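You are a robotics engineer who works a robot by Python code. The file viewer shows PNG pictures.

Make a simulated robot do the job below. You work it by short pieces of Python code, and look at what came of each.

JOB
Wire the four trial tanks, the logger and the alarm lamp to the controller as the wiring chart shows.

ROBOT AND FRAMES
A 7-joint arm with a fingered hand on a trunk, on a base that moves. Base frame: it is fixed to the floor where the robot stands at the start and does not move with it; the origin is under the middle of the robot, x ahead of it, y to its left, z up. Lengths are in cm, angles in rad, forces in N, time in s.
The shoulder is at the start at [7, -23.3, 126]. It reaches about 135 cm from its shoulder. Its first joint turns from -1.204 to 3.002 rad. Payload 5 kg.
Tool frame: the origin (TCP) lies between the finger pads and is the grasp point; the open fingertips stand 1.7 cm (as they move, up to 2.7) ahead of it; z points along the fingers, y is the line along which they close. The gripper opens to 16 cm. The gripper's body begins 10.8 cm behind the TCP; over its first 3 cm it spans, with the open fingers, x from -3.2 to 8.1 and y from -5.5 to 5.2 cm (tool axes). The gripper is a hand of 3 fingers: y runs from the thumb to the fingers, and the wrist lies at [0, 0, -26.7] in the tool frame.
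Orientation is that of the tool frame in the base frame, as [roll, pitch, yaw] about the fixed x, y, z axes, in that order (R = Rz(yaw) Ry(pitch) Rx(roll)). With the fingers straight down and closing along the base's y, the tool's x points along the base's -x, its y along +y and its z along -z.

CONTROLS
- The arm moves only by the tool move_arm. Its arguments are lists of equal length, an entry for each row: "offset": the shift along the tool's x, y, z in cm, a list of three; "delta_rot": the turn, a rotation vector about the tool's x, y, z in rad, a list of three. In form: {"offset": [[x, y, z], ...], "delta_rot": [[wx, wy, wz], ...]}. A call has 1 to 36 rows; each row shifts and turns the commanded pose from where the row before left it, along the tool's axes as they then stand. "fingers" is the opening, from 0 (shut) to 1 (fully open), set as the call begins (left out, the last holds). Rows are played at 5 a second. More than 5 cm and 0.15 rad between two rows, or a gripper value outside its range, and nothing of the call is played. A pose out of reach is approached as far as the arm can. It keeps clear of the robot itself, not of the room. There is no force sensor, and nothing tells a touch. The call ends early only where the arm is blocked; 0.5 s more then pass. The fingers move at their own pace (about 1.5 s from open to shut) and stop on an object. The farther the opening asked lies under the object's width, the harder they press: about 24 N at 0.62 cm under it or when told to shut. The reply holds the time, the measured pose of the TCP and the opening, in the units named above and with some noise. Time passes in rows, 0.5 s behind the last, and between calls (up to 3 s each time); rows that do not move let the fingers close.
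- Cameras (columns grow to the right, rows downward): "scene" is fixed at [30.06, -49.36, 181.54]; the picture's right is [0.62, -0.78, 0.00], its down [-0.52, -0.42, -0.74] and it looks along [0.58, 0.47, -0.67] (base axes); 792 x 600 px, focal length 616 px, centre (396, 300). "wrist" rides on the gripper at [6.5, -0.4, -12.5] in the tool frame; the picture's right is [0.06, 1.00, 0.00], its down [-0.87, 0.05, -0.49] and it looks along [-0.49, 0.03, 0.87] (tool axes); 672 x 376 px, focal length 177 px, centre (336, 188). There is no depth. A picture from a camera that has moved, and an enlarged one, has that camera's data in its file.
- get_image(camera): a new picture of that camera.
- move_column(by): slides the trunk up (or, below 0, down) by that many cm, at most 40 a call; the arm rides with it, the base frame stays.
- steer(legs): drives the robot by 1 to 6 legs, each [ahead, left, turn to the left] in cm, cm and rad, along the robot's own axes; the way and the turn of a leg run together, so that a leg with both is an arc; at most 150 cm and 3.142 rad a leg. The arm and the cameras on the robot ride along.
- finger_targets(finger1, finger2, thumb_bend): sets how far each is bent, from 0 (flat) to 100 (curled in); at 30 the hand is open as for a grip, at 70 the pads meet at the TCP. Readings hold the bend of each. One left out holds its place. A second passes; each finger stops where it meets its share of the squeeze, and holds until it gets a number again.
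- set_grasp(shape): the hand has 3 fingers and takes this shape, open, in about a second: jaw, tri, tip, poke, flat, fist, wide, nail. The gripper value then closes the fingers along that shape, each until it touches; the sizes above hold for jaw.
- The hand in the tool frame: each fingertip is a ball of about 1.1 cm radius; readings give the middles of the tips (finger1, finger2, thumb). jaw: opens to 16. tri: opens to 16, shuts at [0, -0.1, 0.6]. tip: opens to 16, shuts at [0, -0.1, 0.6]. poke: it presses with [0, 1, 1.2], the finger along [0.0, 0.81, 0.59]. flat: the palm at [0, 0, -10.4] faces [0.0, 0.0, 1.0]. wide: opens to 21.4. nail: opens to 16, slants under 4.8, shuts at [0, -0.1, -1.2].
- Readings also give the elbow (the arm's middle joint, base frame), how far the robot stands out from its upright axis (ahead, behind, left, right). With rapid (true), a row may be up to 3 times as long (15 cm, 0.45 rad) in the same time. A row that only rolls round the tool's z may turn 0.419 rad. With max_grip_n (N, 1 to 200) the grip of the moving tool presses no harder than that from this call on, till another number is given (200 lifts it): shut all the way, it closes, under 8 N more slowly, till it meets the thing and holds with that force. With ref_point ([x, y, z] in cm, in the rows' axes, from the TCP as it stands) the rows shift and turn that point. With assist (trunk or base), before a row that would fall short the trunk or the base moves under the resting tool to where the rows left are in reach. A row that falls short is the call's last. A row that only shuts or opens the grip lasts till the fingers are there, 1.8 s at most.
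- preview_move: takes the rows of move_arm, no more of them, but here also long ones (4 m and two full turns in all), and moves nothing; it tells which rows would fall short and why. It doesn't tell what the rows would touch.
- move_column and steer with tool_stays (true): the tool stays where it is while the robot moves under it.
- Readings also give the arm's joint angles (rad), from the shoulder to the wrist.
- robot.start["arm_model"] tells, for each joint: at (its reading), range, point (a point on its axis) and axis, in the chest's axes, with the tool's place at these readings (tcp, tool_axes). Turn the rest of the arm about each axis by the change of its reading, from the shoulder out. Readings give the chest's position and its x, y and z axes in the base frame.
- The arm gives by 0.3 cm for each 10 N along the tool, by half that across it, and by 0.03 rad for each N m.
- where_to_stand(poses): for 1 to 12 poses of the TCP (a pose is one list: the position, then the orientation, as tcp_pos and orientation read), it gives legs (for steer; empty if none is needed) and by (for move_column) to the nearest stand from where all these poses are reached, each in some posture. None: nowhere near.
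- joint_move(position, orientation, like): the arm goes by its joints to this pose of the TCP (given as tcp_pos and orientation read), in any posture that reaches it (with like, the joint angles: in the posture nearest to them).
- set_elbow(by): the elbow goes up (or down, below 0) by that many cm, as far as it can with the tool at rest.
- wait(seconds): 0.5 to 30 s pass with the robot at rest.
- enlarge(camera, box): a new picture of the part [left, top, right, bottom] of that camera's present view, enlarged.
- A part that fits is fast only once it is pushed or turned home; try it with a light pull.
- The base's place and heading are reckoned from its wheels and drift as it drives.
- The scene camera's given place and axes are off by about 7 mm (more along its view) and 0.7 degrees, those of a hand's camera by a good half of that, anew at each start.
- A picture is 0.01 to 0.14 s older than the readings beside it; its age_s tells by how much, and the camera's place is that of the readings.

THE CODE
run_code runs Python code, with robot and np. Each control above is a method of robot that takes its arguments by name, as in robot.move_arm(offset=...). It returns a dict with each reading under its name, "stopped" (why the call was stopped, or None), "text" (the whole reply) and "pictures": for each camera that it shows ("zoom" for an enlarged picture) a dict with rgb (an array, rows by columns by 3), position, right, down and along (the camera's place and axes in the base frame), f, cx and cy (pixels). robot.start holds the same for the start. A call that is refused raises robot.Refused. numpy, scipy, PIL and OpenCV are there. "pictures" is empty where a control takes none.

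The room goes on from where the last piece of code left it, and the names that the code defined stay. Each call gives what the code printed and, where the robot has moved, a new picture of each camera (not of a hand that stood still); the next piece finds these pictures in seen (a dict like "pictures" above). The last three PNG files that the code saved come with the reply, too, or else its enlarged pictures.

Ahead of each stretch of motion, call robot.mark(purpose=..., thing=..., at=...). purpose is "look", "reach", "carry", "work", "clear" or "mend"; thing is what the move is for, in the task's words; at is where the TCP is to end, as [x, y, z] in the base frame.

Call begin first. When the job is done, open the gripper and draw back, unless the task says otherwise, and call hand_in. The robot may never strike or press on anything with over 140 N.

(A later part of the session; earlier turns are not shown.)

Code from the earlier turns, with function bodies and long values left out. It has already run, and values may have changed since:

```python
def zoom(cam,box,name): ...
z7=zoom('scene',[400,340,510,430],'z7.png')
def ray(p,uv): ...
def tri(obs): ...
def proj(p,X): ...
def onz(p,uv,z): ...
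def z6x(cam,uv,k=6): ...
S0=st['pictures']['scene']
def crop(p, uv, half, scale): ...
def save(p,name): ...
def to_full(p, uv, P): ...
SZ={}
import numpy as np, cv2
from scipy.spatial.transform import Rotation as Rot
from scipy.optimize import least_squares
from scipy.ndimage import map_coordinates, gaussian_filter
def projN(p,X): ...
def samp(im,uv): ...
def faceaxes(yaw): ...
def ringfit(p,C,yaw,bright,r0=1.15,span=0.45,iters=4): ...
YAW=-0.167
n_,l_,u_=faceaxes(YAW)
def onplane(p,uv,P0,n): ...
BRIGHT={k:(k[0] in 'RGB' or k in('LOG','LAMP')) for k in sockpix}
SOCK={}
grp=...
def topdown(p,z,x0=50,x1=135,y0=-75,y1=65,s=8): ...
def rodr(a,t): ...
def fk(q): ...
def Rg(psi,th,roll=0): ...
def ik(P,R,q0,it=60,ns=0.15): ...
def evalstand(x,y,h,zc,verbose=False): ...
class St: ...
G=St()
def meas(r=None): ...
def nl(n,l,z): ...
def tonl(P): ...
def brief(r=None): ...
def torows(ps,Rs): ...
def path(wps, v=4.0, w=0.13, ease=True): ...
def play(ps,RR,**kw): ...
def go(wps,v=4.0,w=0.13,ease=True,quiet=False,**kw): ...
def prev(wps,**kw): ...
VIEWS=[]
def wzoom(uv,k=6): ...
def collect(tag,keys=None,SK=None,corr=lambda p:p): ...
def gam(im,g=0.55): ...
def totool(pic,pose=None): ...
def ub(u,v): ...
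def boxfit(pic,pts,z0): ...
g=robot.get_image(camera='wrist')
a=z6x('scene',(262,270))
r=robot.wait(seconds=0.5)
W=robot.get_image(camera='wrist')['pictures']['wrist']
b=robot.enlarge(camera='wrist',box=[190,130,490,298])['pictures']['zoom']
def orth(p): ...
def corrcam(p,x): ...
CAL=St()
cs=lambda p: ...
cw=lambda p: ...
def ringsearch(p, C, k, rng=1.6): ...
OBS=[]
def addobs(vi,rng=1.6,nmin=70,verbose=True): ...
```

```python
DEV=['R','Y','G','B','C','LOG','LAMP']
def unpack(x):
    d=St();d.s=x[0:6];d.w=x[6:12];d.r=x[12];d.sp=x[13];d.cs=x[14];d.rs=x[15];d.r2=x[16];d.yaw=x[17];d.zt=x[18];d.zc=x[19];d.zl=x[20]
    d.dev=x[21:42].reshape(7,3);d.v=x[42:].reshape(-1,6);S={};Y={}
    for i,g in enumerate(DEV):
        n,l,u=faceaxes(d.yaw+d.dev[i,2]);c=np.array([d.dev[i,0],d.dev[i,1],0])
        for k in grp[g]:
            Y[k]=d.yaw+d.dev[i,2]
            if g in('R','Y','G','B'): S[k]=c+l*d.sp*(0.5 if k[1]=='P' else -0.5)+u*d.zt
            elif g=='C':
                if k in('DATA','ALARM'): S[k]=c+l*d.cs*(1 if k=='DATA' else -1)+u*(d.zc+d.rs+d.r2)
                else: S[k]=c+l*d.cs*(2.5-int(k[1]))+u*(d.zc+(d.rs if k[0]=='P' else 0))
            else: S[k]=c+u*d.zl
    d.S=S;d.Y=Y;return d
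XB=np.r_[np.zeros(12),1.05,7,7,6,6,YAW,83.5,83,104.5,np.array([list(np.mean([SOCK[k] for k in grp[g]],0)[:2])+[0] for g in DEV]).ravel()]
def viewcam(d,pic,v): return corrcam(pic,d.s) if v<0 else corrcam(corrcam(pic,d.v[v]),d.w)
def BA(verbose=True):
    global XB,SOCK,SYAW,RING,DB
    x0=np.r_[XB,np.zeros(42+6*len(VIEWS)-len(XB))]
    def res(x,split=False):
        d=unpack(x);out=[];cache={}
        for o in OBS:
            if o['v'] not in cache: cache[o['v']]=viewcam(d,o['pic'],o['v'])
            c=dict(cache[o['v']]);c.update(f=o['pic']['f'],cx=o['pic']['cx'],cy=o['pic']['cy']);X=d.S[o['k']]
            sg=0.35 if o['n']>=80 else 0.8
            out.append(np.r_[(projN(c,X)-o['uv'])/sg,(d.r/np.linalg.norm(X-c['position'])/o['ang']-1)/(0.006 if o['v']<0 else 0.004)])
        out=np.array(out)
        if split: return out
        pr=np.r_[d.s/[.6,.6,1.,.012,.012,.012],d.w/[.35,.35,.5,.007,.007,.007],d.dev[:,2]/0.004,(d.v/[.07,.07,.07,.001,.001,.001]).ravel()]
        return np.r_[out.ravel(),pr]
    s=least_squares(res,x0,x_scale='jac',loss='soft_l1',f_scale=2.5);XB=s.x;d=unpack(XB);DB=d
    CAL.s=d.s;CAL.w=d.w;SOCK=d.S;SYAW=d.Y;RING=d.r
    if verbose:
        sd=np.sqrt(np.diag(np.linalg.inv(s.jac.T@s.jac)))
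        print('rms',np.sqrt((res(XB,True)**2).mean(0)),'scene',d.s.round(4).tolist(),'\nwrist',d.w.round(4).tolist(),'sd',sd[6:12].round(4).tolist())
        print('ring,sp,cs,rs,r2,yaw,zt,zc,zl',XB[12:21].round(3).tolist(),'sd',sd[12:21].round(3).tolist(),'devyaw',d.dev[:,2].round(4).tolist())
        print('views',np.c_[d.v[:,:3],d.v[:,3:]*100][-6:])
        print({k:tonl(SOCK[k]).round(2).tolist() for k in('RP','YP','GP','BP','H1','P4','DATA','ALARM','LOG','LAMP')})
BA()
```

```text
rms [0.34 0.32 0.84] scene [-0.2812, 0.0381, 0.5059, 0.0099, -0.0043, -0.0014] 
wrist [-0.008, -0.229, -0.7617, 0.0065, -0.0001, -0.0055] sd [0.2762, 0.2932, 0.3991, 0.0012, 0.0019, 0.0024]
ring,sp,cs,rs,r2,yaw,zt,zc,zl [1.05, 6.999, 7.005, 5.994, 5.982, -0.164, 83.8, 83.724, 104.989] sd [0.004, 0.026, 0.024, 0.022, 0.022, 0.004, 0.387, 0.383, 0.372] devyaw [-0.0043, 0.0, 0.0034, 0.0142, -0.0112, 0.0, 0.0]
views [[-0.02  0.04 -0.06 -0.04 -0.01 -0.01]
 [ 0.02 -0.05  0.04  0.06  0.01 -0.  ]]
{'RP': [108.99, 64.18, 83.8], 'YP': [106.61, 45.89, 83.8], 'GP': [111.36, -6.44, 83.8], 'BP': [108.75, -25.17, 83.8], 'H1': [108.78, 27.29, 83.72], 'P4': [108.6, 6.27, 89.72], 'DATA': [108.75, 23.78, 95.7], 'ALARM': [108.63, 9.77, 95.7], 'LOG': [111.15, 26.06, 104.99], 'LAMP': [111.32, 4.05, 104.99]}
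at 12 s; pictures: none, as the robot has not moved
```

```python
src=None
def BA(verbose=True):
    global XB,SOCK,SYAW,RING,DB
    x0=np.r_[XB,np.zeros(42+6*len(VIEWS)-len(XB))]
    def res(x,split=False):
        d=unpack(x);out=[];cache={}
        for o in OBS:
            if o['v'] not in cache: cache[o['v']]=viewcam(d,o['pic'],o['v'])
            c=dict(cache[o['v']]);c.update(f=o['pic']['f'],cx=o['pic']['cx'],cy=o['pic']['cy']);X=d.S[o['k']]
            sg=0.25 if o['n']>=80 else 0.7
            out.append(np.r_[(projN(c,X)-o['uv'])/sg,(d.r/np.linalg.norm(X-c['position'])/o['ang']-1)/(0.006 if o['v']<0 else 0.003)])
        out=np.array(out)
        if split: return out
        pr=np.r_[d.s/[.6,.6,1.,.012,.012,.012],d.w/[.35,.35,.5,.007,.007,.007],d.dev[:,2]/0.02,(d.v/[.07,.07,.07,.001,.001,.001]).ravel(),(x[12:17]-[1.05,7,7,6,6])/[.002,.004,.004,.004,.004]]
        return np.r_[out.ravel(),pr]
    s=least_squares(res,x0,x_scale='jac',loss='soft_l1',f_scale=2.5);XB=s.x;d=unpack(XB);DB=d
    CAL.s=d.s;CAL.w=d.w;SOCK=d.S;SYAW=d.Y;RING=d.r
    if verbose:
        sd=np.sqrt(np.diag(np.linalg.inv(s.jac.T@s.jac)))
        print('rms',np.sqrt((res(XB,True)**2).mean(0)),'scene',d.s.round(4).tolist(),'\nwrist',d.w.round(4).tolist(),'sd',sd[6:12].round(4).tolist())
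        print('ring,sp,cs,rs,r2,yaw,zt,zc,zl',XB[12:21].round(3).tolist(),'sd',sd[17:21].round(3).tolist(),'devyaw',(d.yaw+d.dev[:,2]).round(4).tolist())
        print('views',np.c_[d.v[:,:3],d.v[:,3:]*100][-4:])
        print({k:tonl(SOCK[k]).round(2).tolist() for k in('RP','YP','GP','BP','H1','P4','DATA','ALARM','LOG','LAMP')})
BA()
PHI=np.radians(28)
def Rtool(psi,th,mode,roll=0,phi=None):
    phi=PHI if phi is None else phi
    return Rg(psi,th,roll)@rodr([0,0,1],phi+(np.pi if mode==3 else 0))
CH=np.array([24.7,29.6,146])
PL={'wL':([112,44.7],1),'wR':([107,6.2],-1),'oL':([101.3,-8.3],1),'oR':([95,-40],-1),'gL':([105.6,34.3],1),'gR':([92.3,-41.3],-1),'aL':([101,23.5],1),'aR':([81,-51],-1),'bL':([97.8,44.5],1),'yL':([90,31.3],1),'rL':([76.5,38],1),'dL':([73,28.7],1),'dR':([61.5,-47.5],-1)}
for mode,t in((3,38),(2,50)):
    t=np.radians(t);print('mode',mode)
    qs=ik(SOCK['H2']-2*n_-CH,Rtool(YAW,t,mode),[1.2,0.6,-1.6,1.6,-1,-0.7,-1.6 if mode==3 else 1.4])[0]
    for k in ('RP','H2','BH','LOG'):
        q,e,m,pts=ik(SOCK[k]-2*n_-CH,Rtool(YAW,t,mode),qs);print(k,q,'%.2f %.2f'%(e,m),pts[3]+CH)
    for k,(xy,sg) in PL.items():
        q=qs
        for f in(0.33,0.66,1): q,e,m,pts=ik(np.r_[xy,80.5]-CH,Rtool(YAW+sg*f*np.pi/2,t,mode),q,it=40)
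        print(k,q,'%.2f %.2f'%(e,m),pts[3]+CH)
save(np.zeros((8,8,3),np.uint8),'a.png')
```

```text
rms [0.45 0.29 0.98] scene [-0.4509, -0.0178, 0.462, 0.0086, -0.0031, -0.0] 
wrist [-0.0452, -0.279, -0.8505, 0.0073, 0.0007, -0.0045] sd [0.2764, 0.2549, 0.348, 0.001, 0.0018, 0.0022]
ring,sp,cs,rs,r2,yaw,zt,zc,zl [1.051, 7.001, 7.003, 6.0, 5.995, -0.165, 83.688, 83.652, 104.938] sd [0.01, 0.379, 0.376, 0.376] devyaw [-0.1728, -0.1657, -0.1606, -0.148, -0.1768, -0.1649, -0.1649]
views [[-0.02  0.05 -0.06 -0.05 -0.02 -0.03]
 [ 0.01 -0.06  0.05  0.06  0.02  0.02]]
{'RP': [108.99, 64.12, 83.69], 'YP': [106.58, 45.84, 83.69], 'GP': [111.25, -6.51, 83.69], 'BP': [108.62, -25.24, 83.69], 'H1': [108.7, 27.21, 83.65], 'P4': [108.49, 6.2, 89.65], 'DATA': [108.66, 23.71, 95.65], 'ALARM': [108.53, 9.7, 95.65], 'LOG': [111.07, 25.98, 104.94], 'LAMP': [111.21, 3.98, 104.94]}
mode 3
RP [ 1.    0.08 -1.37  1.21 -0.93 -1.15 -1.89] 0.00 0.48 [ 79.02   5.69 116.42]
H2 [ 0.99  0.83 -1.48  1.75 -0.7  -0.94 -2.03] 0.00 0.76 [ 65.47 -32.62 124.18]
BH [ 0.69  1.36 -1.26  1.45 -0.35 -0.21 -2.55] 0.00 0.45 [ 42.03 -47.81 134.95]
LOG [ 1.59  0.72 -1.85  1.88 -1.11 -0.7  -1.41] 0.00 0.35 [ 75.88 -27.93 146.18]
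wL [ 1.37  0.24 -2.1   1.22 -0.33  0.23 -2.95] 0.00 0.05 [ 85.04  -4.01 133.34]
wR [ 1.44  0.05 -2.38  1.01 -1.42  0.06  0.11] 0.00 0.04 [ 86.66   6.2  136.51]
oL [ 1.63  0.81 -2.57  1.43  0.05  0.56 -3.  ] 10.87 0.00 [ 71.48 -33.01 145.39]
oR [ 1.35  0.85 -2.04  1.3  -1.36 -0.49 -0.32] 0.00 0.11 [ 69.41 -33.72 135.74]
gL [ 1.39  0.45 -2.13  1.46 -0.3   0.15 -3.  ] 0.13 0.00 [ 82.04 -15.17 135.04]
gR [ 1.34  0.9  -2.04  1.35 -1.36 -0.52 -0.31] 0.00 0.11 [ 67.27 -35.72 135.99]
aL [ 1.47  0.59 -2.29  1.6  -0.19  0.16 -3.  ] 0.71 0.00 [ 78.92 -22.72 139.09]
aR [ 1.09  1.18 -1.7   1.48 -1.34 -0.71 -0.48] 0.00 0.13 [ 53.2  -44.12 134.15]
bL [ 1.29  0.4  -1.98  1.58 -0.41 -0.07 -3.  ] 0.00 0.00 [ 81.85 -12.27 130.03]
yL [ 1.36  0.62 -2.15  1.82 -0.28 -0.1  -3.  ] 1.06 0.00 [ 77.35 -23.66 134.21]
rL [ 1.19  0.61 -2.04  2.02 -0.33 -0.4  -3.  ] 1.29 0.00 [ 75.32 -22.99 126.99]
dL [ 1.22  0.78 -2.13  2.12 -0.25 -0.36 -3.  ] 3.73 0.00 [ 70.15 -30.88 129.7 ]
dR [ 0.68  1.4  -1.43  1.87 -1.37 -0.87 -0.28] 0.00 0.09 [ 40.13 -48.35 135.97]
mode 2
RP [ 0.79  0.11 -1.37  1.32  0.29 -1.31  0.12] 0.00 0.51 [ 71.75   3.69 107.14]
H2 [ 0.4   0.74 -0.9   1.8   0.07 -1.07  0.06] 0.00 0.71 [ 50.41 -29.35 106.99]
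BH [ 0.23  1.33 -0.83  1.49 -0.08 -0.24  0.44] 0.00 1.02 [ 37.44 -47.55 130.93]
LOG [ 0.39  0.42 -0.37  1.98 -0.48 -1.43  0.02] 0.00 0.53 [ 54.21 -15.55  99.59]
wL [ 0.95  0.34 -1.34  1.15 -0.7   0.13 -0.37] 0.00 0.74 [ 76.01  -9.01 115.65]
wR [ 0.7   0.23 -0.96  1.14  0.1  -2.01  1.08] 4.65 0.00 [ 68.69  -3.56 105.28]
oL [ 0.91  0.99 -1.39  1.28 -0.77  0.6  -0.65] 0.00 0.70 [ 58.25 -38.75 125.91]
oR [ 0.32  0.73 -0.47  1.42 -0.07 -1.8   0.91] 0.00 0.20 [ 48.16 -29.83 106.39]
gL [ 0.87  0.55 -1.3   1.39 -0.7   0.1  -0.37] 0.00 0.76 [ 70.07 -20.11 115.11]
gR [ 0.26  0.75 -0.42  1.47 -0.1  -1.8   0.93] 0.00 0.20 [ 45.4  -30.83 106.23]
aL [ 0.81  0.73 -1.26  1.52 -0.71  0.15 -0.41] 0.00 0.76 [ 64.08 -28.65 116.65]
aR [-0.04  0.81 -0.1   1.59 -0.3  -1.7   1.03] 0.00 0.30 [ 33.75 -34.19 107.06]
bL [ 0.78  0.48 -1.27  1.54 -0.68 -0.11 -0.33] 0.00 0.79 [ 68.37 -16.61 110.57]
yL [ 0.65  0.73 -1.19  1.76 -0.68 -0.08 -0.37] 0.00 0.75 [ 59.27 -28.51 111.89]
rL [ 0.46  0.7  -1.15  1.98 -0.64 -0.33 -0.39] 0.00 0.54 [ 52.63 -27.4  106.42]
dL [ 0.37  0.87 -1.09  2.06 -0.61 -0.24 -0.44] 0.00 0.46 [ 46.78 -34.65 110.74]
dR [ 0.75  1.25 -1.54  1.81 -1.47 -1.01  3.  ] 9.69 0.00 [ 46.   -45.72 130.47]
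at 12 s; pictures: a.png
```

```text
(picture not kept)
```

```python
r=robot.wait(seconds=2);G.r=r;brief()
a=z6x('scene',(262,270))
b=robot.enlarge(camera='wrist',box=[190,130,490,298])['pictures']['zoom']
save(cv2.resize(gam(b['rgb'])[::-1,::-1],None,fx=1.6,fy=1.6,interpolation=cv2.INTER_CUBIC),'b.png')
save(cv2.resize(gam(a['rgb'],0.55)[130:520,120:680],None,fx=2,fy=2,interpolation=cv2.INTER_CUBIC),'a.png')
```

```text
t 14.4 stop None tcp [ 84.12  24.94 106.31] nl [ 78.8   38.58 106.31] err [ 0.12 -0.06  0.31] rerr [-0.001, 0.001, -0.002] w 2.56 bend [64.0, 100.0, 65.0] 
  tips [[1.49, 2.24, 0.65], [-1.46, -2.49, -5.22], [0.05, -1.45, -0.42]] q [1.869, 0.478, -2.059, 2.321, -1.091, -0.346, 1.405] elb [80.98, -16.57, 159.47]
at 14 s; pictures: scene, wrist, b.png, a.png
```

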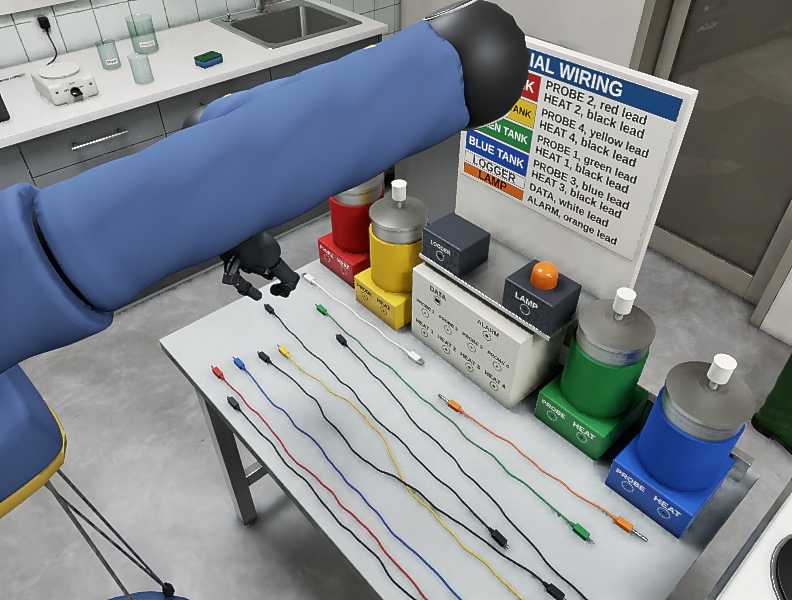

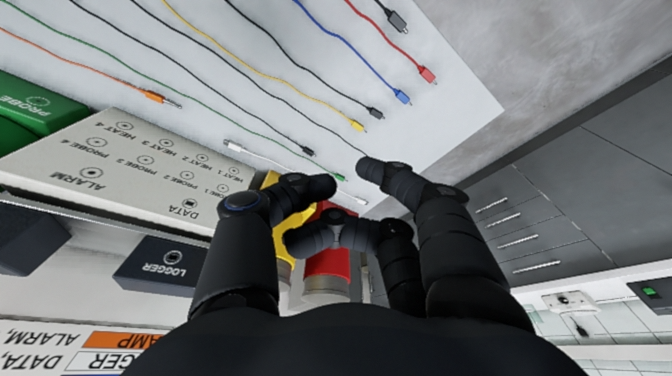

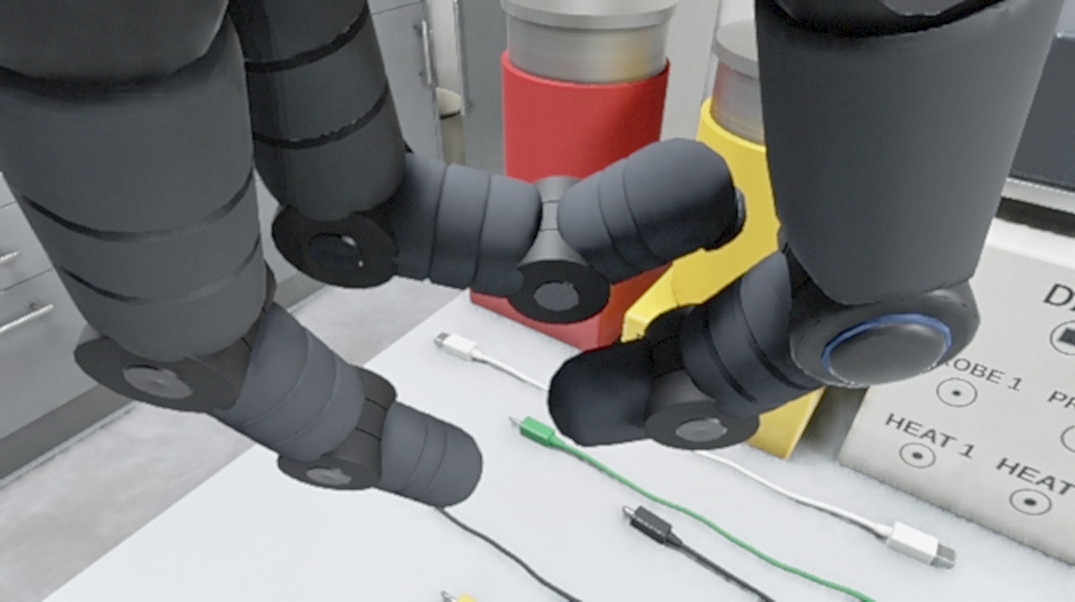

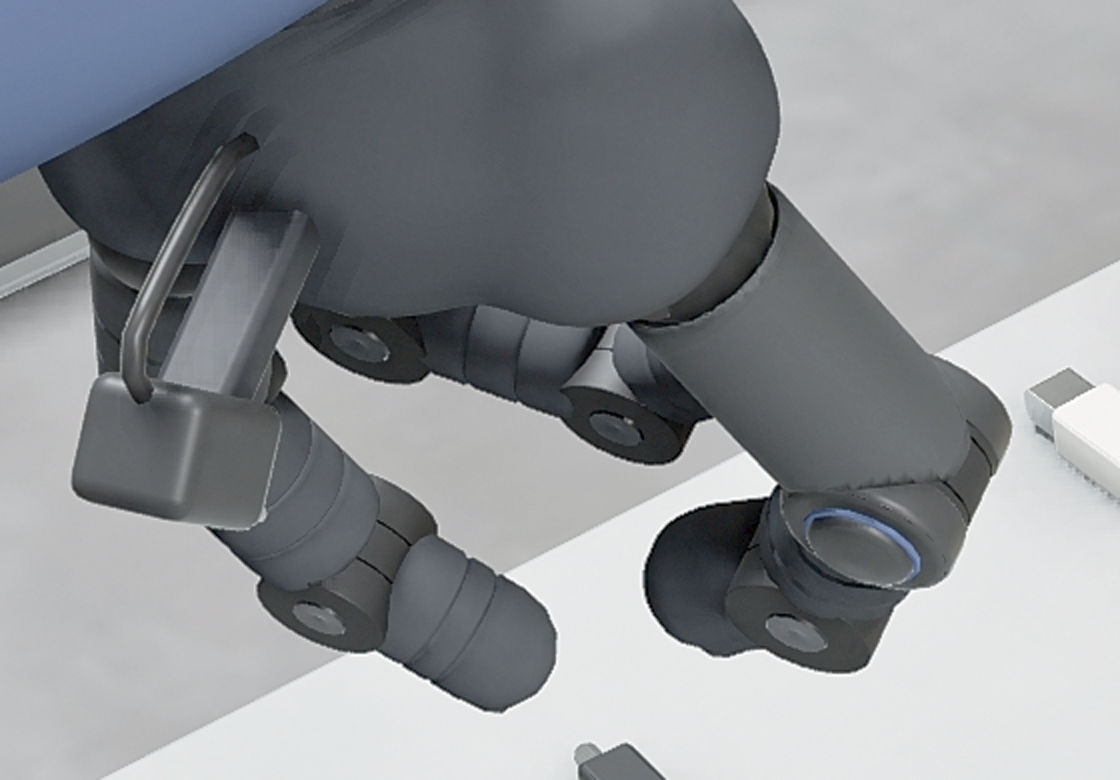

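```python
bt=totool(cw(b));at=totool(cs(a))
print('cam in tool',bt['position'])
for nm,P in zip(('f1','f2','th'),G.r['fingertips']):
    uv=projN(bt,P);ua=projN(at,P);print(nm,(672-uv[0])*1.6,(376-uv[1])*1.6,(ua-[120,130])*2, 'rad px',1.1/np.linalg.norm(P-bt['position'])*bt['f']*1.6)
ua=lambda u,v:(120+u/2,130+v/2)
for nm,uvb,uva,x in [('f1kn',(157,382),None,2.8),('f1dist',(328,474),(318,620),2.65),('f2kn',(335,250),(360,345),-0.2),('f2dist',(556,296),(617,428),-0.35),('thkn',(888,350),(863,548),1.6),('thdist',(700,430),(797,633),1.2)]:
    print(nm,onplane(bt,ub(*uvb),[x,0,0],np.array([1.,0,0])),tri([(bt,ub(*uvb)),(at,ua(*uva))]) if uva else '', onplane(at,ua(*uva),[x,0,0],np.array([1.,0,0])) if uva else '')
```

```text
cam in tool [  7.15  -0.47 -13.2 ]
f1 453.74456935154177 462.85883950575794 [504.55 639.45] rad px 45.92398084278705
f2 701.4646757487812 192.49228594389444 [752.25 336.98] rad px 58.62247753313424
th 615.892738149039 396.88390056066356 [734.51 575.58] rad px 47.65438392480634
f1kn [ 2.8   5.75 -4.99]  
f1dist [ 2.65  4.39 -1.17] (array([ 2.39,  4.72, -0.39]), array([0.03, 0.03])) [ 2.65  4.46 -0.87]
f2kn [-0.2   3.86 -4.67] (array([-0.28,  3.88, -4.54]), array([0.05, 0.05])) [-0.2   3.76 -4.63]
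f2dist [-0.35 -0.03 -3.52] (array([-0.53, -0.02, -3.25]), array([0.02, 0.02])) [-0.35 -0.2  -3.54]
thkn [ 1.6  -5.15 -5.17] (array([ 1.35, -5.39, -4.75]), array([0.04, 0.04])) [ 1.6  -5.6  -5.13]
thdist [ 1.2  -3.14 -1.29] (array([ 1.13, -3.18, -1.11]), array([0.02, 0.02])) [ 1.2  -3.24 -1.22]
at 14 s; pictures: none, as the robot has not moved
```

```python
lib2=r'''
from scipy.spatial import ConvexHull
def fib(n):
    i=np.arange(n)+0.5;ph=np.arccos(1-2*i/n);t=np.pi*(1+5**.5)*i
    return np.r_[np.c_[np.cos(t)*np.sin(ph),np.sin(t)*np.sin(ph),np.cos(ph)],np.eye(3),-np.eye(3)]
SPH=fib(90);CIR=np.c_[np.cos(np.linspace(0,2*np.pi,32,endpoint=False)),np.sin(np.linspace(0,2*np.pi,32,endpoint=False))]
SG=np.array([[i,j,k] for i in(-1,1) for j in(-1,1) for k in(-1,1)])
def ringp(x,r): return np.c_[np.full(32,x),CIR*r]
DIM={'probe':dict(L=2.8,W=1.2,H=1.2,rc=0.12,pl=1.4,pr=0.175,ch=0.25,tr=0.08,s0=0.42,s1=0.27,sl=1.2),
     'heat':dict(L=2.8,W=1.2,H=1.2,rc=0.12,pl=1.0,pr=0.275,ch=0.25,tr=0.13,s0=0.42,s1=0.27,sl=1.2),
     'alarm':dict(L=2.8,W=1.2,H=1.2,rc=0.12,pl=3.0,pr=0.317,ch=0.25,tr=0.17,s0=0.42,s1=0.27,sl=1.2),
     'usb':dict(L=2.8,W=1.6,H=1.2,rc=0.12,pl=1.3,pw=0.6,ph=0.4,ch=0.25,tr=0.13,s0=0.42,s1=0.27,sl=1.2)}
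def parts(D):
    h=np.array([D['L'],D['W'],D['H']])/2;L=h[0]
    box=((SG*(h-D['rc']))[:,None,:]+D['rc']*SPH[None]).reshape(-1,3)
    if 'pr' in D: pin=np.r_[ringp(L,D['pr']),ringp(L+D['pl']-D['ch'],D['pr']),ringp(L+D['pl'],D['tr'])]
    else:
        q=SG[:4,1:];w=np.array([D['pw'],D['ph']])
        pin=np.r_[np.c_[np.full(4,L),q*w],np.c_[np.full(4,L+D['pl']-D['ch']),q*w],np.c_[np.full(4,L+D['pl']),q*(w-D['tr'])]]
    sr=np.r_[ringp(-L,D['s0']),ringp(-L-D['sl'],D['s1'])]
    return [box,pin,sr]
def hullin(H,uv,m=0): return (uv@H.equations[:,:2].T+H.equations[:,2]).max(1)<m
def contour(pic,D,c,R,occ=(),step=3.0,useparts=(0,1,2),mg=3):
    PS=parts(D);UV=[projN(pic,P@R.T+c) for P in PS];HS=[ConvexHull(u) for u in UV];out=[]
    cord=np.r_[ringp(-D['L']/2-D['sl']+0.05,0.27),ringp(-D['L']/2-D['sl']-1.0,0.35)];HC=ConvexHull(projN(pic,cord@R.T+c))
    for pi in useparts:
        v=HS[pi].vertices;a=UV[pi][v];b=np.roll(a,-1,0);ln=np.linalg.norm(b-a,axis=1);cs_=np.r_[0,np.cumsum(ln)]
        s=np.arange(step/2,cs_[-1],step);j=np.searchsorted(cs_,s)-1;t=(s-cs_[j])/ln[j]
        i0=v[j];i1=np.roll(v,-1)[j]
        z0=(PS[pi][i0]@R.T+c-pic['position'])@pic['along'];z1=(PS[pi][i1]@R.T+c-pic['position'])@pic['along']
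        uv=a[j]+(b[j]-a[j])*t[:,None];t=t*z0/(t*z0+(1-t)*z1)
        e=(b-a)[j]/ln[j][:,None];nr=np.c_[e[:,1],-e[:,0]]
        ok=np.ones(len(s),bool)
        for pj in range(3):
            if pj!=pi: ok&=~hullin(HS[pj],uv,mg)
        ok&=~hullin(HC,uv,mg)
        for H in occ: ok&=~hullin(H,uv,mg)
        hh,ww=pic['rgb'].shape[:2];ok&=(uv[:,0]>4)&(uv[:,0]<ww-4)&(uv[:,1]>4)&(uv[:,1]<hh-4)
        out+=[(pi,i0[k],i1[k],t[k],*uv[k],*nr[k]) for k in np.where(ok)[0]]
    return np.array(out).reshape(-1,8)
def cpoints(con,D):
    PS=parts(D);X=np.zeros((len(con),3))
    for pi in range(3):
        m=con[:,0]==pi;t=con[m,3:4];X[m]=PS[pi][con[m,1].astype(int)]*(1-t)+PS[pi][con[m,2].astype(int)]*t
    return X
def findedges(pic,con,rng,col=None):
    if 'g' not in pic: pic['g']=gaussian_filter(255*(pic['rgb']/255.)**0.8,(0.7,0.7,0))
    ds=np.arange(-rng-1,rng+1.01,0.5);uv=con[:,4:6];nr=con[:,6:8];tg=np.c_[-nr[:,1],nr[:,0]]
    v=sum(samp(pic['g'],uv[:,None]+ds[None,:,None]*nr[:,None]+k*tg[:,None]) for k in(-1,0,1))/3
    gr=np.linalg.norm(v[:,2:]-v[:,:-2],axis=2);d=ds[1:-1]
    if col is not None:
        f=col(v);g2=np.clip(f[:,:-2]-f[:,2:],0,None);m=con[:,0]!=1;gr[m]=g2[m]
    pk=np.zeros_like(gr);pk[:,1:-1]=np.where((gr[:,1:-1]>=gr[:,2:])&(gr[:,1:-1]>=gr[:,:-2]),gr[:,1:-1],0)
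    j=(np.sqrt(pk)*np.exp(-0.5*(d/(0.8*rng))**2)).argmax(1).clip(1,len(d)-2);i=np.arange(len(j))
    a,b,c=gr[i,j-1],gr[i,j],gr[i,j+1];o=np.clip(0.5*(a-c)/np.minimum(a-2*b+c,-1e-6),-1,1)
    return uv+(d[j]+0.5*o)[:,None]*nr,pk[i,j]
def chroma(v): return v.max(-1)-v.min(-1)
def fitplug(pics,posef,x0,prior=None,occs=None,col=None,rngs=(10,6,4,2.5,2.5),useparts=(0,1,2),minstr=4):
    # posef(x,i)->(c,R,D)
    x=np.array(x0,float);occs=occs or [()]*len(pics)
    for rng in rngs:
        E=[]
        for i,p in enumerate(pics):
            c,R,D=posef(x,i);con=contour(p,D,c,R,occs[i],useparts=useparts)
            if len(con)==0: E.append((con,np.zeros((0,2))));continue
            e,s=findedges(p,con,rng,col);ok=s>minstr;E.append((con[ok],e[ok]))
        def res(x):
            o=[]
            for i,p in enumerate(pics):
                c,R,D=posef(x,i);con,e=E[i]
                o.append(((projN(p,cpoints(con,D)@R.T+c)-e)*con[:,6:8]).sum(1))
            o=np.concatenate(o);fs=max(0.6,rng/4);o=np.sign(o)*fs*np.sqrt(np.log1p((o/fs)**2))
            return np.r_[o,prior(x)] if prior else o
        s=least_squares(res,x,x_scale='jac',max_nfev=20);x=s.x
    n=sum(len(e[0]) for e in E);J=s.jac
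    return x,dict(n=n,rms=float(np.sqrt(np.mean(s.fun[:n]**2))),E=E,sd=np.sqrt(np.diag(np.linalg.pinv(J.T@J))),cov=np.linalg.pinv(J.T@J))
def overlay(pic,c,R,D,E=None,half=None,size=400,flip=False,g=0.7):
    PS=parts(D);uv=projN(pic,np.concatenate(PS)@R.T+c);ce=(uv.max(0)+uv.min(0))/2
    half=half or int((uv.max(0)-uv.min(0)).max()*0.65+6);q=crop(pic,ce,half,size/2/half);im=np.ascontiguousarray(gam(q['rgb'],g));im=cv2.resize(im,(size,size))
    con=contour(q,D,c,R,step=5,mg=0)
    for u,v in con[:,4:6]: cv2.circle(im,(int((u-.5)*16),int((v-.5)*16)),14,(255,0,255),-1,cv2.LINE_AA,4)
    if E is not None:
        for e in E[1]:
            u,v=to_full(pic,e,q);cv2.circle(im,(int((u-.5)*16),int((v-.5)*16)),12,(0,255,255),-1,cv2.LINE_AA,4)
    return im[::-1,::-1].copy() if flip else im
def Rz(a): return rodr([0,0,1],a)
'''
open('lib2.py','w').write(lib2);exec(lib2)
def zoomat(cam,P,k=6,half=None):
    W=robot.get_image(camera=cam)['pictures'][cam];c=cs if cam=='scene' else cw
    uv=projN(c(W),P)
    if half: k=min(6,(W['rgb'].shape[0]/2)/(W['f']*half/((np.array(P)-W['position'])@W['along'])*1.0))
    return c(z6x(cam,uv,k))
ZT=79.6
# orange left plug
P=onz(cs(z7),(391,439),ZT+0.6);print(P)
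pics=[zoomat('scene',P),zoomat('wrist',P)]
print(tri([(pics[0],projN(pics[0],P)),(pics[1],projN(pics[1],P))]))
keys=['L','W','H','rc','pl','pr','s0','s1','sl']
def pf(x,i):
    D=dict(DIM['alarm']);D.update(zip(keys,x[4:]));return x[:3],Rz(x[3]),D
d0=np.array([DIM['alarm'][k] for k in keys])
x,info=fitplug(pics,pf,np.r_[P,YAW+np.pi/2,d0],prior=lambda x:(x[4:]-d0)/0.03,col=chroma)
print(x.round(3).tolist(),info['n'],info['rms'])
save(np.hstack([overlay(p,*pf(x,i),E=info['E'][i],size=500) for i,p in enumerate(pics)]),'a.png')
```

```text
[101.07  -7.02  80.2 ]
(array([101.07,  -7.02,  80.2 ]), array([0., 0.]))
[101.002, -7.085, 80.418, 1.492, 2.754, 1.219, 1.224, 0.127, 2.996, 0.314, 0.414, 0.258, 1.198] 309 0.5765914147542045
at 14 s; pictures: a.png
```

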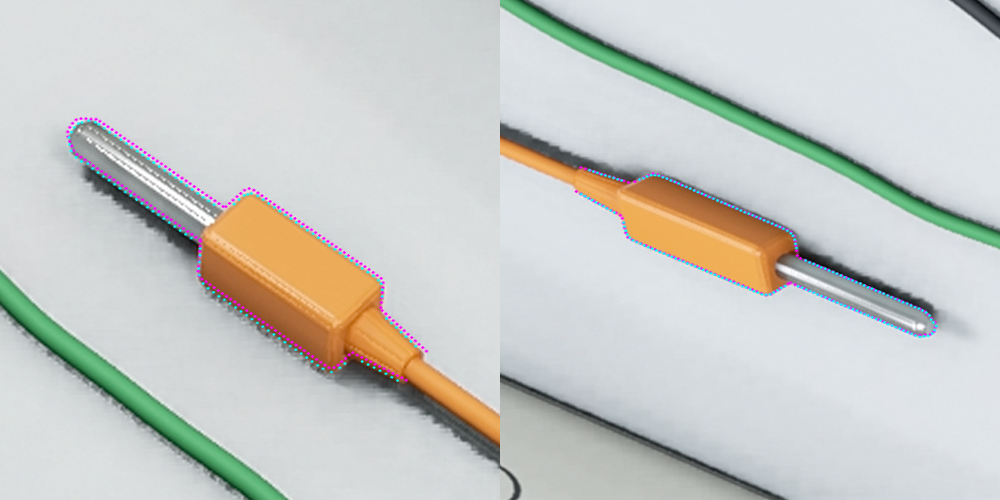

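```python
ZT=79.68
TH=np.radians(42);PHI=np.radians(27.5)
PC=np.array([0.75,-0.1,0.55])   # pinch centre in the tool frame
def tcp_for(pinch,psi,th=None,roll=0):
    R=Rtool(psi,TH if th is None else th,2,roll);return np.array(pinch)-R@PC,R
plug=dict(c=np.array([101.0,-7.08,ZT+0.6]),psi=1.492,kind='alarm')
def grasp_pt(plug,back=0.25,h=1.1):
    a=np.array([np.cos(plug['psi']),np.sin(plug['psi']),0]);c=plug['c'].copy();c[2]=ZT+h;return c-back*a
r=robot.finger_targets(finger1=63,thumb_bend=62);G.r=r;brief()
gp=grasp_pt(plug)
wp=[tcp_for(gp+nl(-5,7,13),plug['psi']-0.3,np.radians(36)),tcp_for(gp+nl(-0.5,0,4.5),plug['psi'])]
prev(wp)
robot.mark(purpose='reach',thing='orange lead, left plug',at=list(tcp_for(gp,plug['psi'])[0]))
r=go(wp)
V2=collect('v2');addobs(2,verbose=True)
save(np.zeros((8,8,3),np.uint8),'a.png')
```

```text
t 15.3 stop None tcp [ 84.12  24.94 106.31] nl [ 78.8   38.58 106.31] err [ 0.12 -0.06  0.31] rerr [-0.001, 0.001, -0.002] w 3.11 bend [63.0, 100.0, 63.0] 
  tips [[1.44, 2.37, 0.62], [-1.46, -2.49, -5.22], [-0.02, -1.81, -0.4]] q [1.869, 0.478, -2.059, 2.321, -1.091, -0.346, 1.405] elb [80.98, -16.57, 159.47]
13 every row is in reach
fingertips at the last pose, as now bent (base frame): [[98.1, -6.7, 85.8], [103.6, -10.7, 90.4], [102.4, -8.1, 86.2]]
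t 18.3 stop None tcp [100.8   -7.2   86.37] nl [100.59   9.66  86.37] err [ 0.04 -0.09  0.21] rerr [0.003, -0.003, -0.001] w 3.12 bend [63.0, 100.0, 63.0] 
  tips [[1.44, 2.37, 0.62], [-1.46, -2.49, -5.22], [-0.02, -1.81, -0.4]] q [1.475, 1.0, -2.142, 1.478, -0.456, 0.595, -0.375] elb [63.59, -38.79, 141.33]
v2 P1 [0.   1.38 0.21] r 1.047 n 41 rms 0.006 False
v2 P3 [0.   0.74 0.16] r 1.088 n 70 rms 0.005 True
v2 H1 [ 0.    1.37 -0.14] r 1.067 n 59 rms 0.010 False
v2 H2 [ 0.    1.08 -0.03] r 1.006 n 45 rms 0.016 False
v2 H4 [ 0.    0.4  -0.16] r 1.096 n 90 rms 0.001 True
v2 DATA [-0.    1.22  0.46] r 1.082 n 88 rms 0.005 True
at 18 s; pictures: scene, wrist, a.png
```

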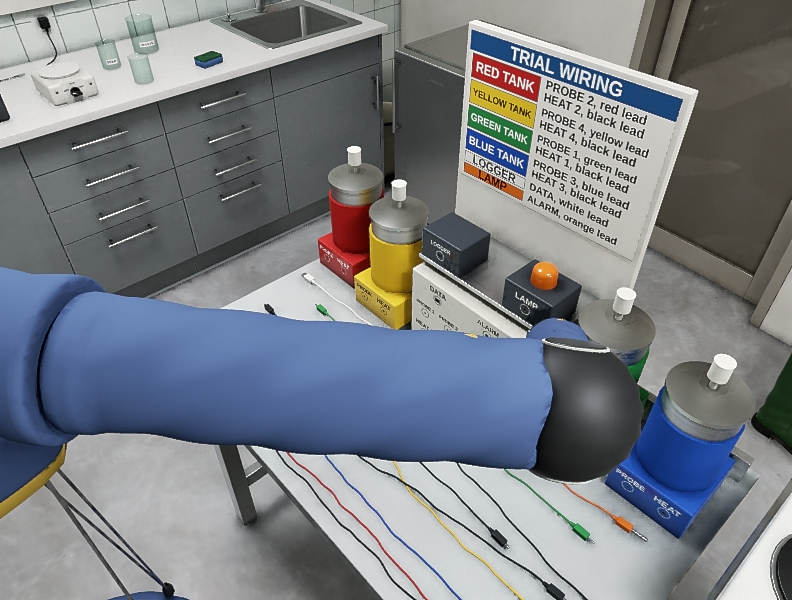

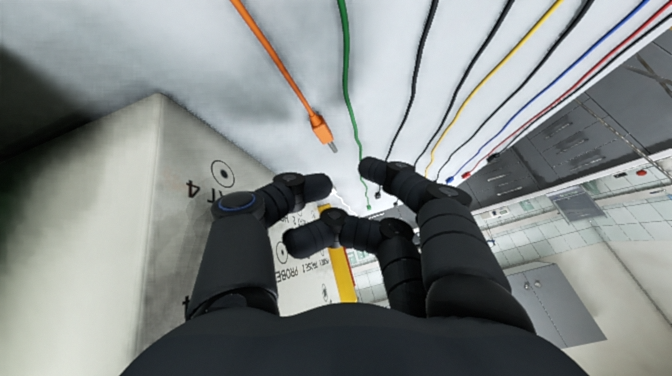

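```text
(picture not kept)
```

```python
def ballfit(pic,P,rad=1.1,a0=-100,a1=100,toward=None,rng=14):
    # silhouette circle of a fingertip; pic in the tool frame. returns the direction pixel and angular radius
    o=pic['position'];w=(P-o)/np.linalg.norm(P-o);e1=toward-w*(toward@w);e1/=np.linalg.norm(e1);e2=np.cross(w,e1)
    al=np.arcsin(rad/np.linalg.norm(P-o));an=np.radians(np.linspace(a0,a1,60));x=np.array([0,0,al])
    g=gaussian_filter(gam(pic['rgb']).astype(float).max(2),0.8)
    for rg in (rng,5,3):
        dirs=np.cos(an)[:,None]*e1+np.sin(an)[:,None]*e2;ds=np.linspace(-rg,rg,4*rg+1)/pic['f']
        X=o+w+x[0]*e1+x[1]*e2+dirs[:,None]*(np.tan(x[2])+ds)[None,:,None]
        v=samp(g,projN(pic,X));gr=v[:,2:]-v[:,:-2];j=gr.argmax(1)+1;pt=x[:2]+np.c_[np.cos(an),np.sin(an)]*(np.tan(x[2])+ds[j])[:,None]
        ok=gr.max(1)>12
        x=least_squares(lambda x:(np.linalg.norm(pt[ok]-x[:2],axis=1)-np.tan(x[2]))*pic['f'],x,loss='cauchy').x
    return projN(pic,o+w+x[0]*e1+x[1]*e2),x[2],[projN(pic,o+w+a*e1+b*e2) for a,b in pt[ok]]
zb=robot.enlarge(camera='wrist',box=[280,120,420,220])['pictures']['zoom']
zt_=totool(cw(zb));im=gam(zb['rgb']).copy()
BALL=[]
for P,tw in zip([G.r['fingertips'][0],G.r['fingertips'][2]],[np.array([0,-1,0.5]),np.array([0,1,0.3])]):
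    P=np.array(P);uv,al,pts=ballfit(zt_,P,toward=tw,a0=-80,a1=80,rng=22)
    print(P,projN(zt_,P),uv,'dist',np.linalg.norm(P-zt_['position']),'from radius',1.1/np.sin(al))
    for q in pts: cv2.circle(im,(int(q[0]),int(q[1])),1,(255,0,255),-1)
    BALL.append((P,{a:b for a,b in totool(zb).items() if a!='rgb'},uv))
save(im[::-1,::-1],'a.png')
BA()
zt_=totool(corrcam(cw(zb),np.zeros(6)))
for P,_,uv in BALL: print(projN(zt_,P)-uv)
print(totool(zb)['position'])
```

```text
[1.44 2.37 0.62] [393.24 184.56] [409.21 181.03] dist 15.113457541061692 from radius 16.989602386248208
[-0.02 -1.81 -0.4 ] [199.58 253.  ] [219.63 249.33] dist 14.626550935117608 from radius 14.214360254073908
rms [0.45 0.33 1.38] scene [-0.424, -0.0556, -0.0109, 0.0085, -0.0013, 0.0016] 
wrist [-0.3581, -0.129, -1.1838, 0.0082, -0.0008, -0.0025] sd [0.1741, 0.2333, 0.1346, 0.0008, 0.0015, 0.0018]
ring,sp,cs,rs,r2,yaw,zt,zc,zl [1.05, 7.001, 7.002, 6.002, 5.995, -0.167, 84.024, 83.987, 105.273] sd [0.01, 0.237, 0.233, 0.232] devyaw [-0.1752, -0.1681, -0.1629, -0.1503, -0.1792, -0.1672, -0.1672]
views [[-0.03  0.07 -0.03 -0.11  0.02 -0.02]
 [ 0.04 -0.09 -0.01  0.03  0.02  0.02]
 [-0.02  0.01  0.02  0.09 -0.04 -0.  ]]
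{'RP': [109.03, 63.68, 84.02], 'YP': [106.57, 45.41, 84.02], 'GP': [111.12, -6.95, 84.02], 'BP': [108.44, -25.68, 84.02], 'H1': [108.65, 26.77, 83.99], 'P4': [108.39, 5.76, 89.99], 'DATA': [108.6, 23.27, 95.98], 'ALARM': [108.43, 9.26, 95.98], 'LOG': [111.02, 25.53, 105.27], 'LAMP': [111.11, 3.54, 105.27]}
[-3.74 -0.96]
[-3.1  -2.07]
[  6.43  -0.37 -12.51]
at 18 s; pictures: a.png
```

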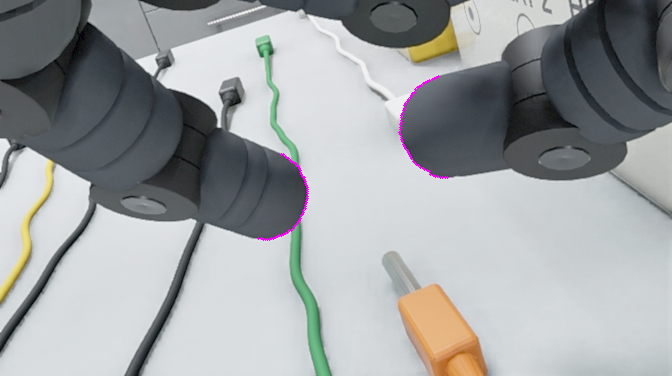

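```python
ZT=80.0
robot.mark(purpose='mend',thing='thumb tip bent in by the curled finger',at=list(G.p))
r=robot.finger_targets(thumb_bend=54);G.r=r;brief()
save(np.zeros((8,8,3),np.uint8),'a.png')
```

```text
t 19.6 stop None tcp [100.63  -6.63  86.16] nl [100.33  10.19  86.16] err [-0.13  0.48 -0.  ] rerr [0.002, -0.001, -0.0] w 4.6 bend [63.0, 100.0, 52.0] 
  tips [[1.44, 2.37, 0.62], [-1.46, -2.49, -5.22], [0.0, -3.4, -0.66]] q [1.471, 1.0, -2.142, 1.485, -0.454, 0.586, -0.372] elb [63.96, -38.76, 140.78]
at 20 s; pictures: scene, wrist, a.png
```

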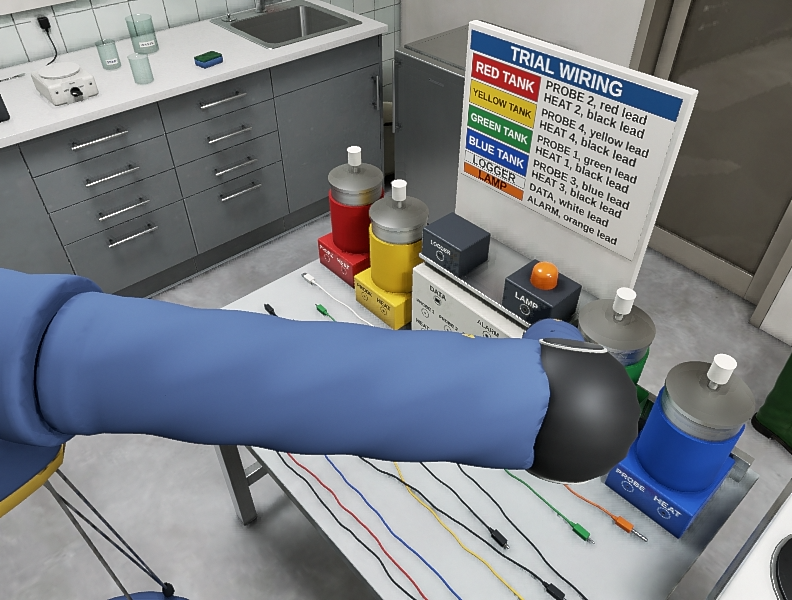

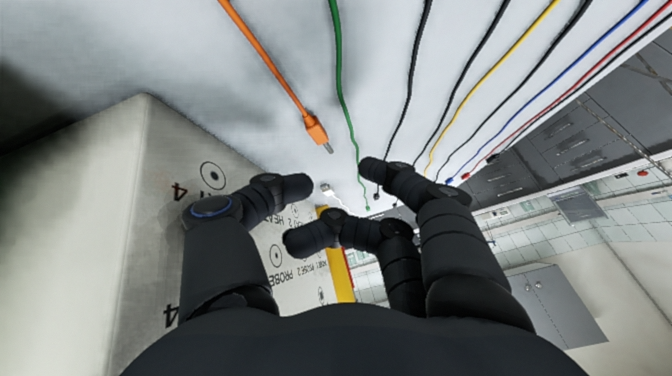

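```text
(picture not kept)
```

```python
robot.mark(purpose='mend',thing='clear the thumb from the controller',at=list(G.p-4*n_))
r=go([(G.p+nl(-4,0,1),G.R)],v=2)
print(r['text'])
sc=robot.get_image(camera='scene')['pictures']['scene']
d=np.abs(sc['rgb'].astype(int)-S0['rgb'].astype(int)).max(2)
for k in('DATA','P1','LOG'):
    z=z6x('scene',projN(cs(S0),SOCK[k]));f=ringfit(cs(z),SOCK[k],YAW,BRIGHT[k],r0=1.05);f0=ringfit(cs(SZ[k]),SOCK[k],YAW,BRIGHT[k],r0=1.05)
    print(k,None if f is None else (f['C']-f0['C'],f['n']))
save(np.zeros((8,8,3),np.uint8),'a.png')
```

```text
t 21.1 stop None tcp [96.93 -6.48 87.4 ] nl [96.66  9.72 87.4 ] err [ 0.12 -0.04  0.24] rerr [-0.001, -0.006, 0.004] w 4.49 bend [63.0, 100.0, 55.0] 
  tips [[1.44, 2.37, 0.62], [-1.46, -2.49, -5.22], [0.01, -3.26, -0.2]] q [1.52, 1.058, -2.18, 1.593, -0.454, 0.539, -0.367] elb [61.07, -40.79, 141.84]
clock: 21.1
tcp_pos: [96.93, -6.48, 87.4]
orientation: [2.754, 0.638, -2.253]
grip_width: 4.49
shape: fingers
bend: [63.0, 100.0, 55.0]
fingertips: [[1.44, 2.37, 0.62], [-1.46, -2.49, -5.22], [0.01, -3.26, -0.2]]
joint angles: [1.52, 1.058, -2.18, 1.593, -0.454, 0.539, -0.367]
elbow: [61.07, -40.79, 141.84]
joints allow a turn about the tool's z of: [3.665, -2.793]
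trunk travel left (down, up): [-85.0, 9.0]
robot x, y, heading: [23.94, 29.98, 0.002]
stands out: [80.9, 28.0, 28.0, 80.9]
chest position: [24.73, 29.19, 145.77]
chest axes: [[1.0, 0.0006, -0.0041], [-0.0006, 1.0, 0.0055], [0.0041, -0.0055, 1.0]]
DATA (array([0., 0., 0.]), 90)
P1 (array([-0., -0.,  0.]), 90)
LOG (array([0., 0., 0.]), 90)
at 21 s; pictures: scene, wrist, a.png
```

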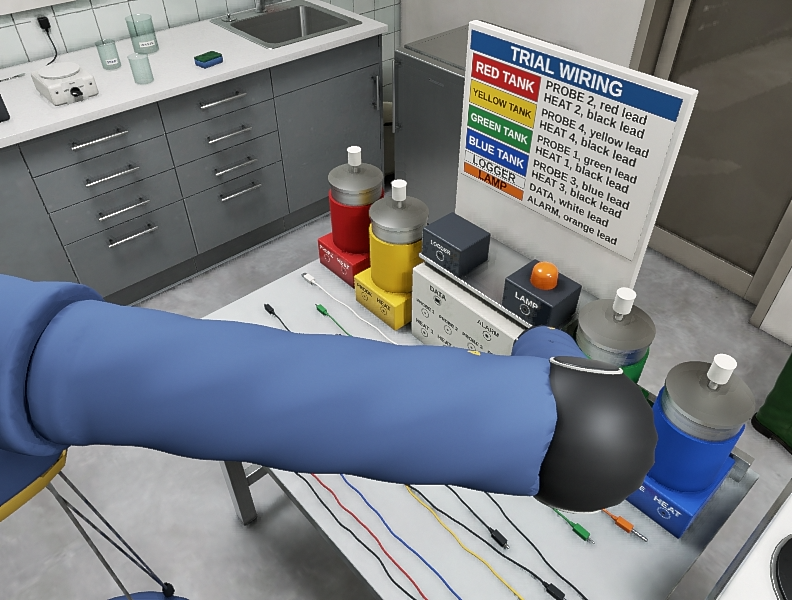

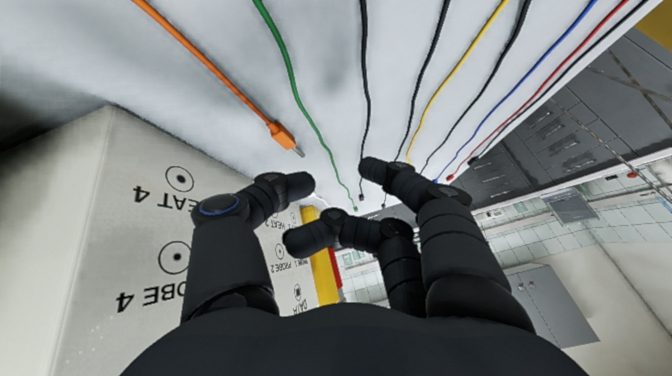

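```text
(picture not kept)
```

```python
r=robot.finger_targets(finger2=88,thumb_bend=50);G.r=r;brief()
save(np.zeros((8,8,3),np.uint8),'a.png')
```

```text
t 22.3 stop None tcp [96.92 -6.49 87.37] nl [96.65  9.71 87.37] err [ 0.11 -0.05  0.21] rerr [-0.0, -0.004, 0.005] w 5.13 bend [63.0, 90.0, 45.0] 
  tips [[1.44, 2.37, 0.62], [-1.43, -1.98, -3.13], [-0.03, -3.96, -0.21]] q [1.518, 1.058, -2.18, 1.592, -0.454, 0.541, -0.368] elb [61.12, -40.58, 142.34]
at 22 s; pictures: scene, wrist, a.png
```

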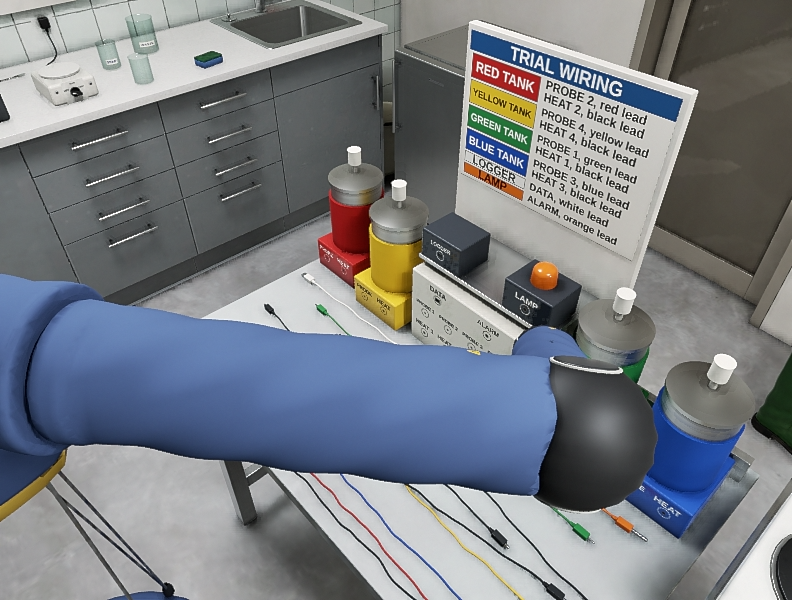

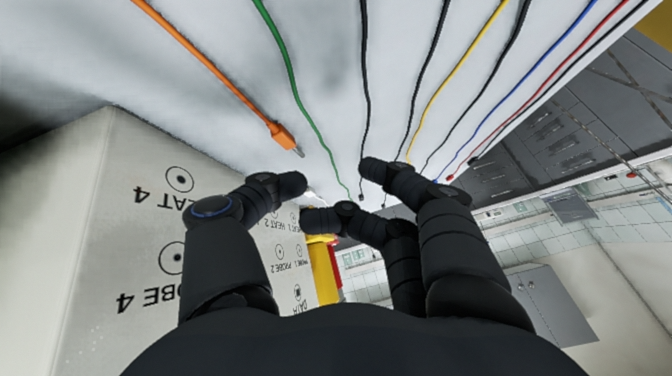

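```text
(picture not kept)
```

```python
r=robot.wait(seconds=1);G.r=r;brief()
save(np.zeros((8,8,3),np.uint8),'a.png')
```

```text
t 23.3 stop None tcp [96.92 -6.49 87.37] nl [96.65  9.71 87.37] err [ 0.11 -0.05  0.21] rerr [-0.0, -0.004, 0.005] w 5.13 bend [63.0, 88.0, 45.0] 
  tips [[1.44, 2.37, 0.62], [-1.5, -2.07, -2.7], [-0.03, -3.96, -0.21]] q [1.518, 1.058, -2.18, 1.592, -0.454, 0.541, -0.368] elb [61.12, -40.58, 142.34]
at 23 s; pictures: scene, wrist, a.png
```

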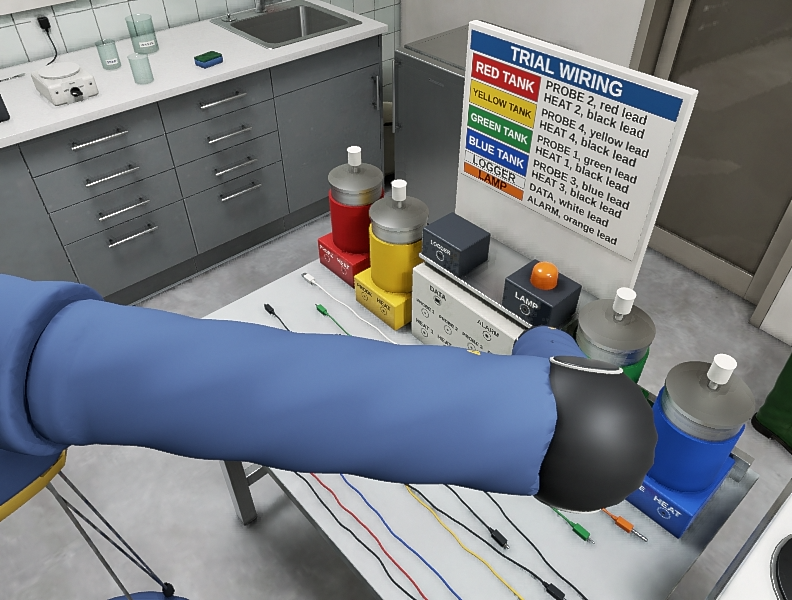

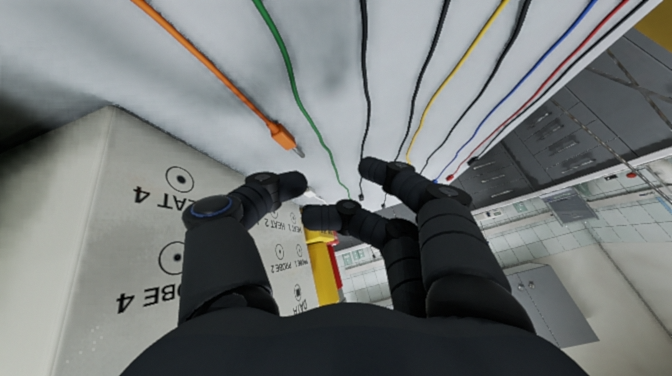

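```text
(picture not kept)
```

```python
r=robot.move_arm(offset=[[0,0,0]],delta_rot=[[0,0,0]],fingers=0.4);G.r=r;brief()
save(np.zeros((8,8,3),np.uint8),'a.png')
```

```text
t 25.0 stop None tcp [96.92 -6.49 87.37] nl [96.65  9.71 87.37] err [ 0.11 -0.05  0.21] rerr [-0.0, -0.004, 0.005] w 6.4 bend [55.0, 55.0, 53.0] 
  tips [[1.43, 4.15, 0.66], [-1.5, 4.09, 0.55], [0.05, -4.45, 0.5]] q [1.518, 1.058, -2.18, 1.592, -0.454, 0.541, -0.368] elb [61.12, -40.58, 142.34]
at 25 s; pictures: scene, wrist, a.png
```

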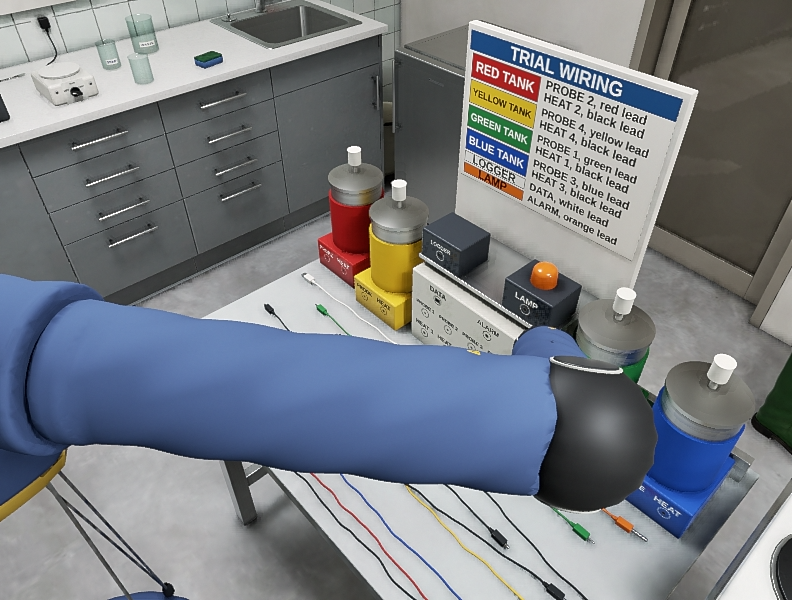

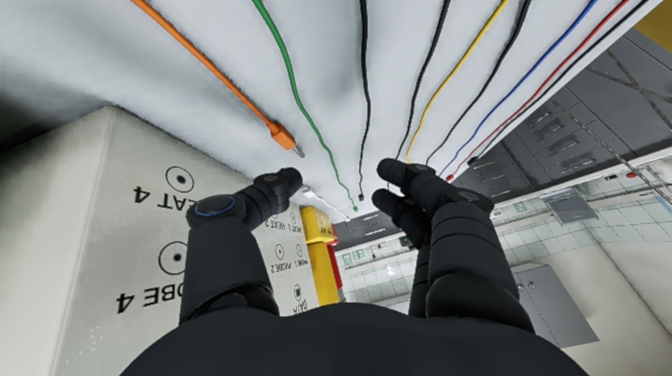

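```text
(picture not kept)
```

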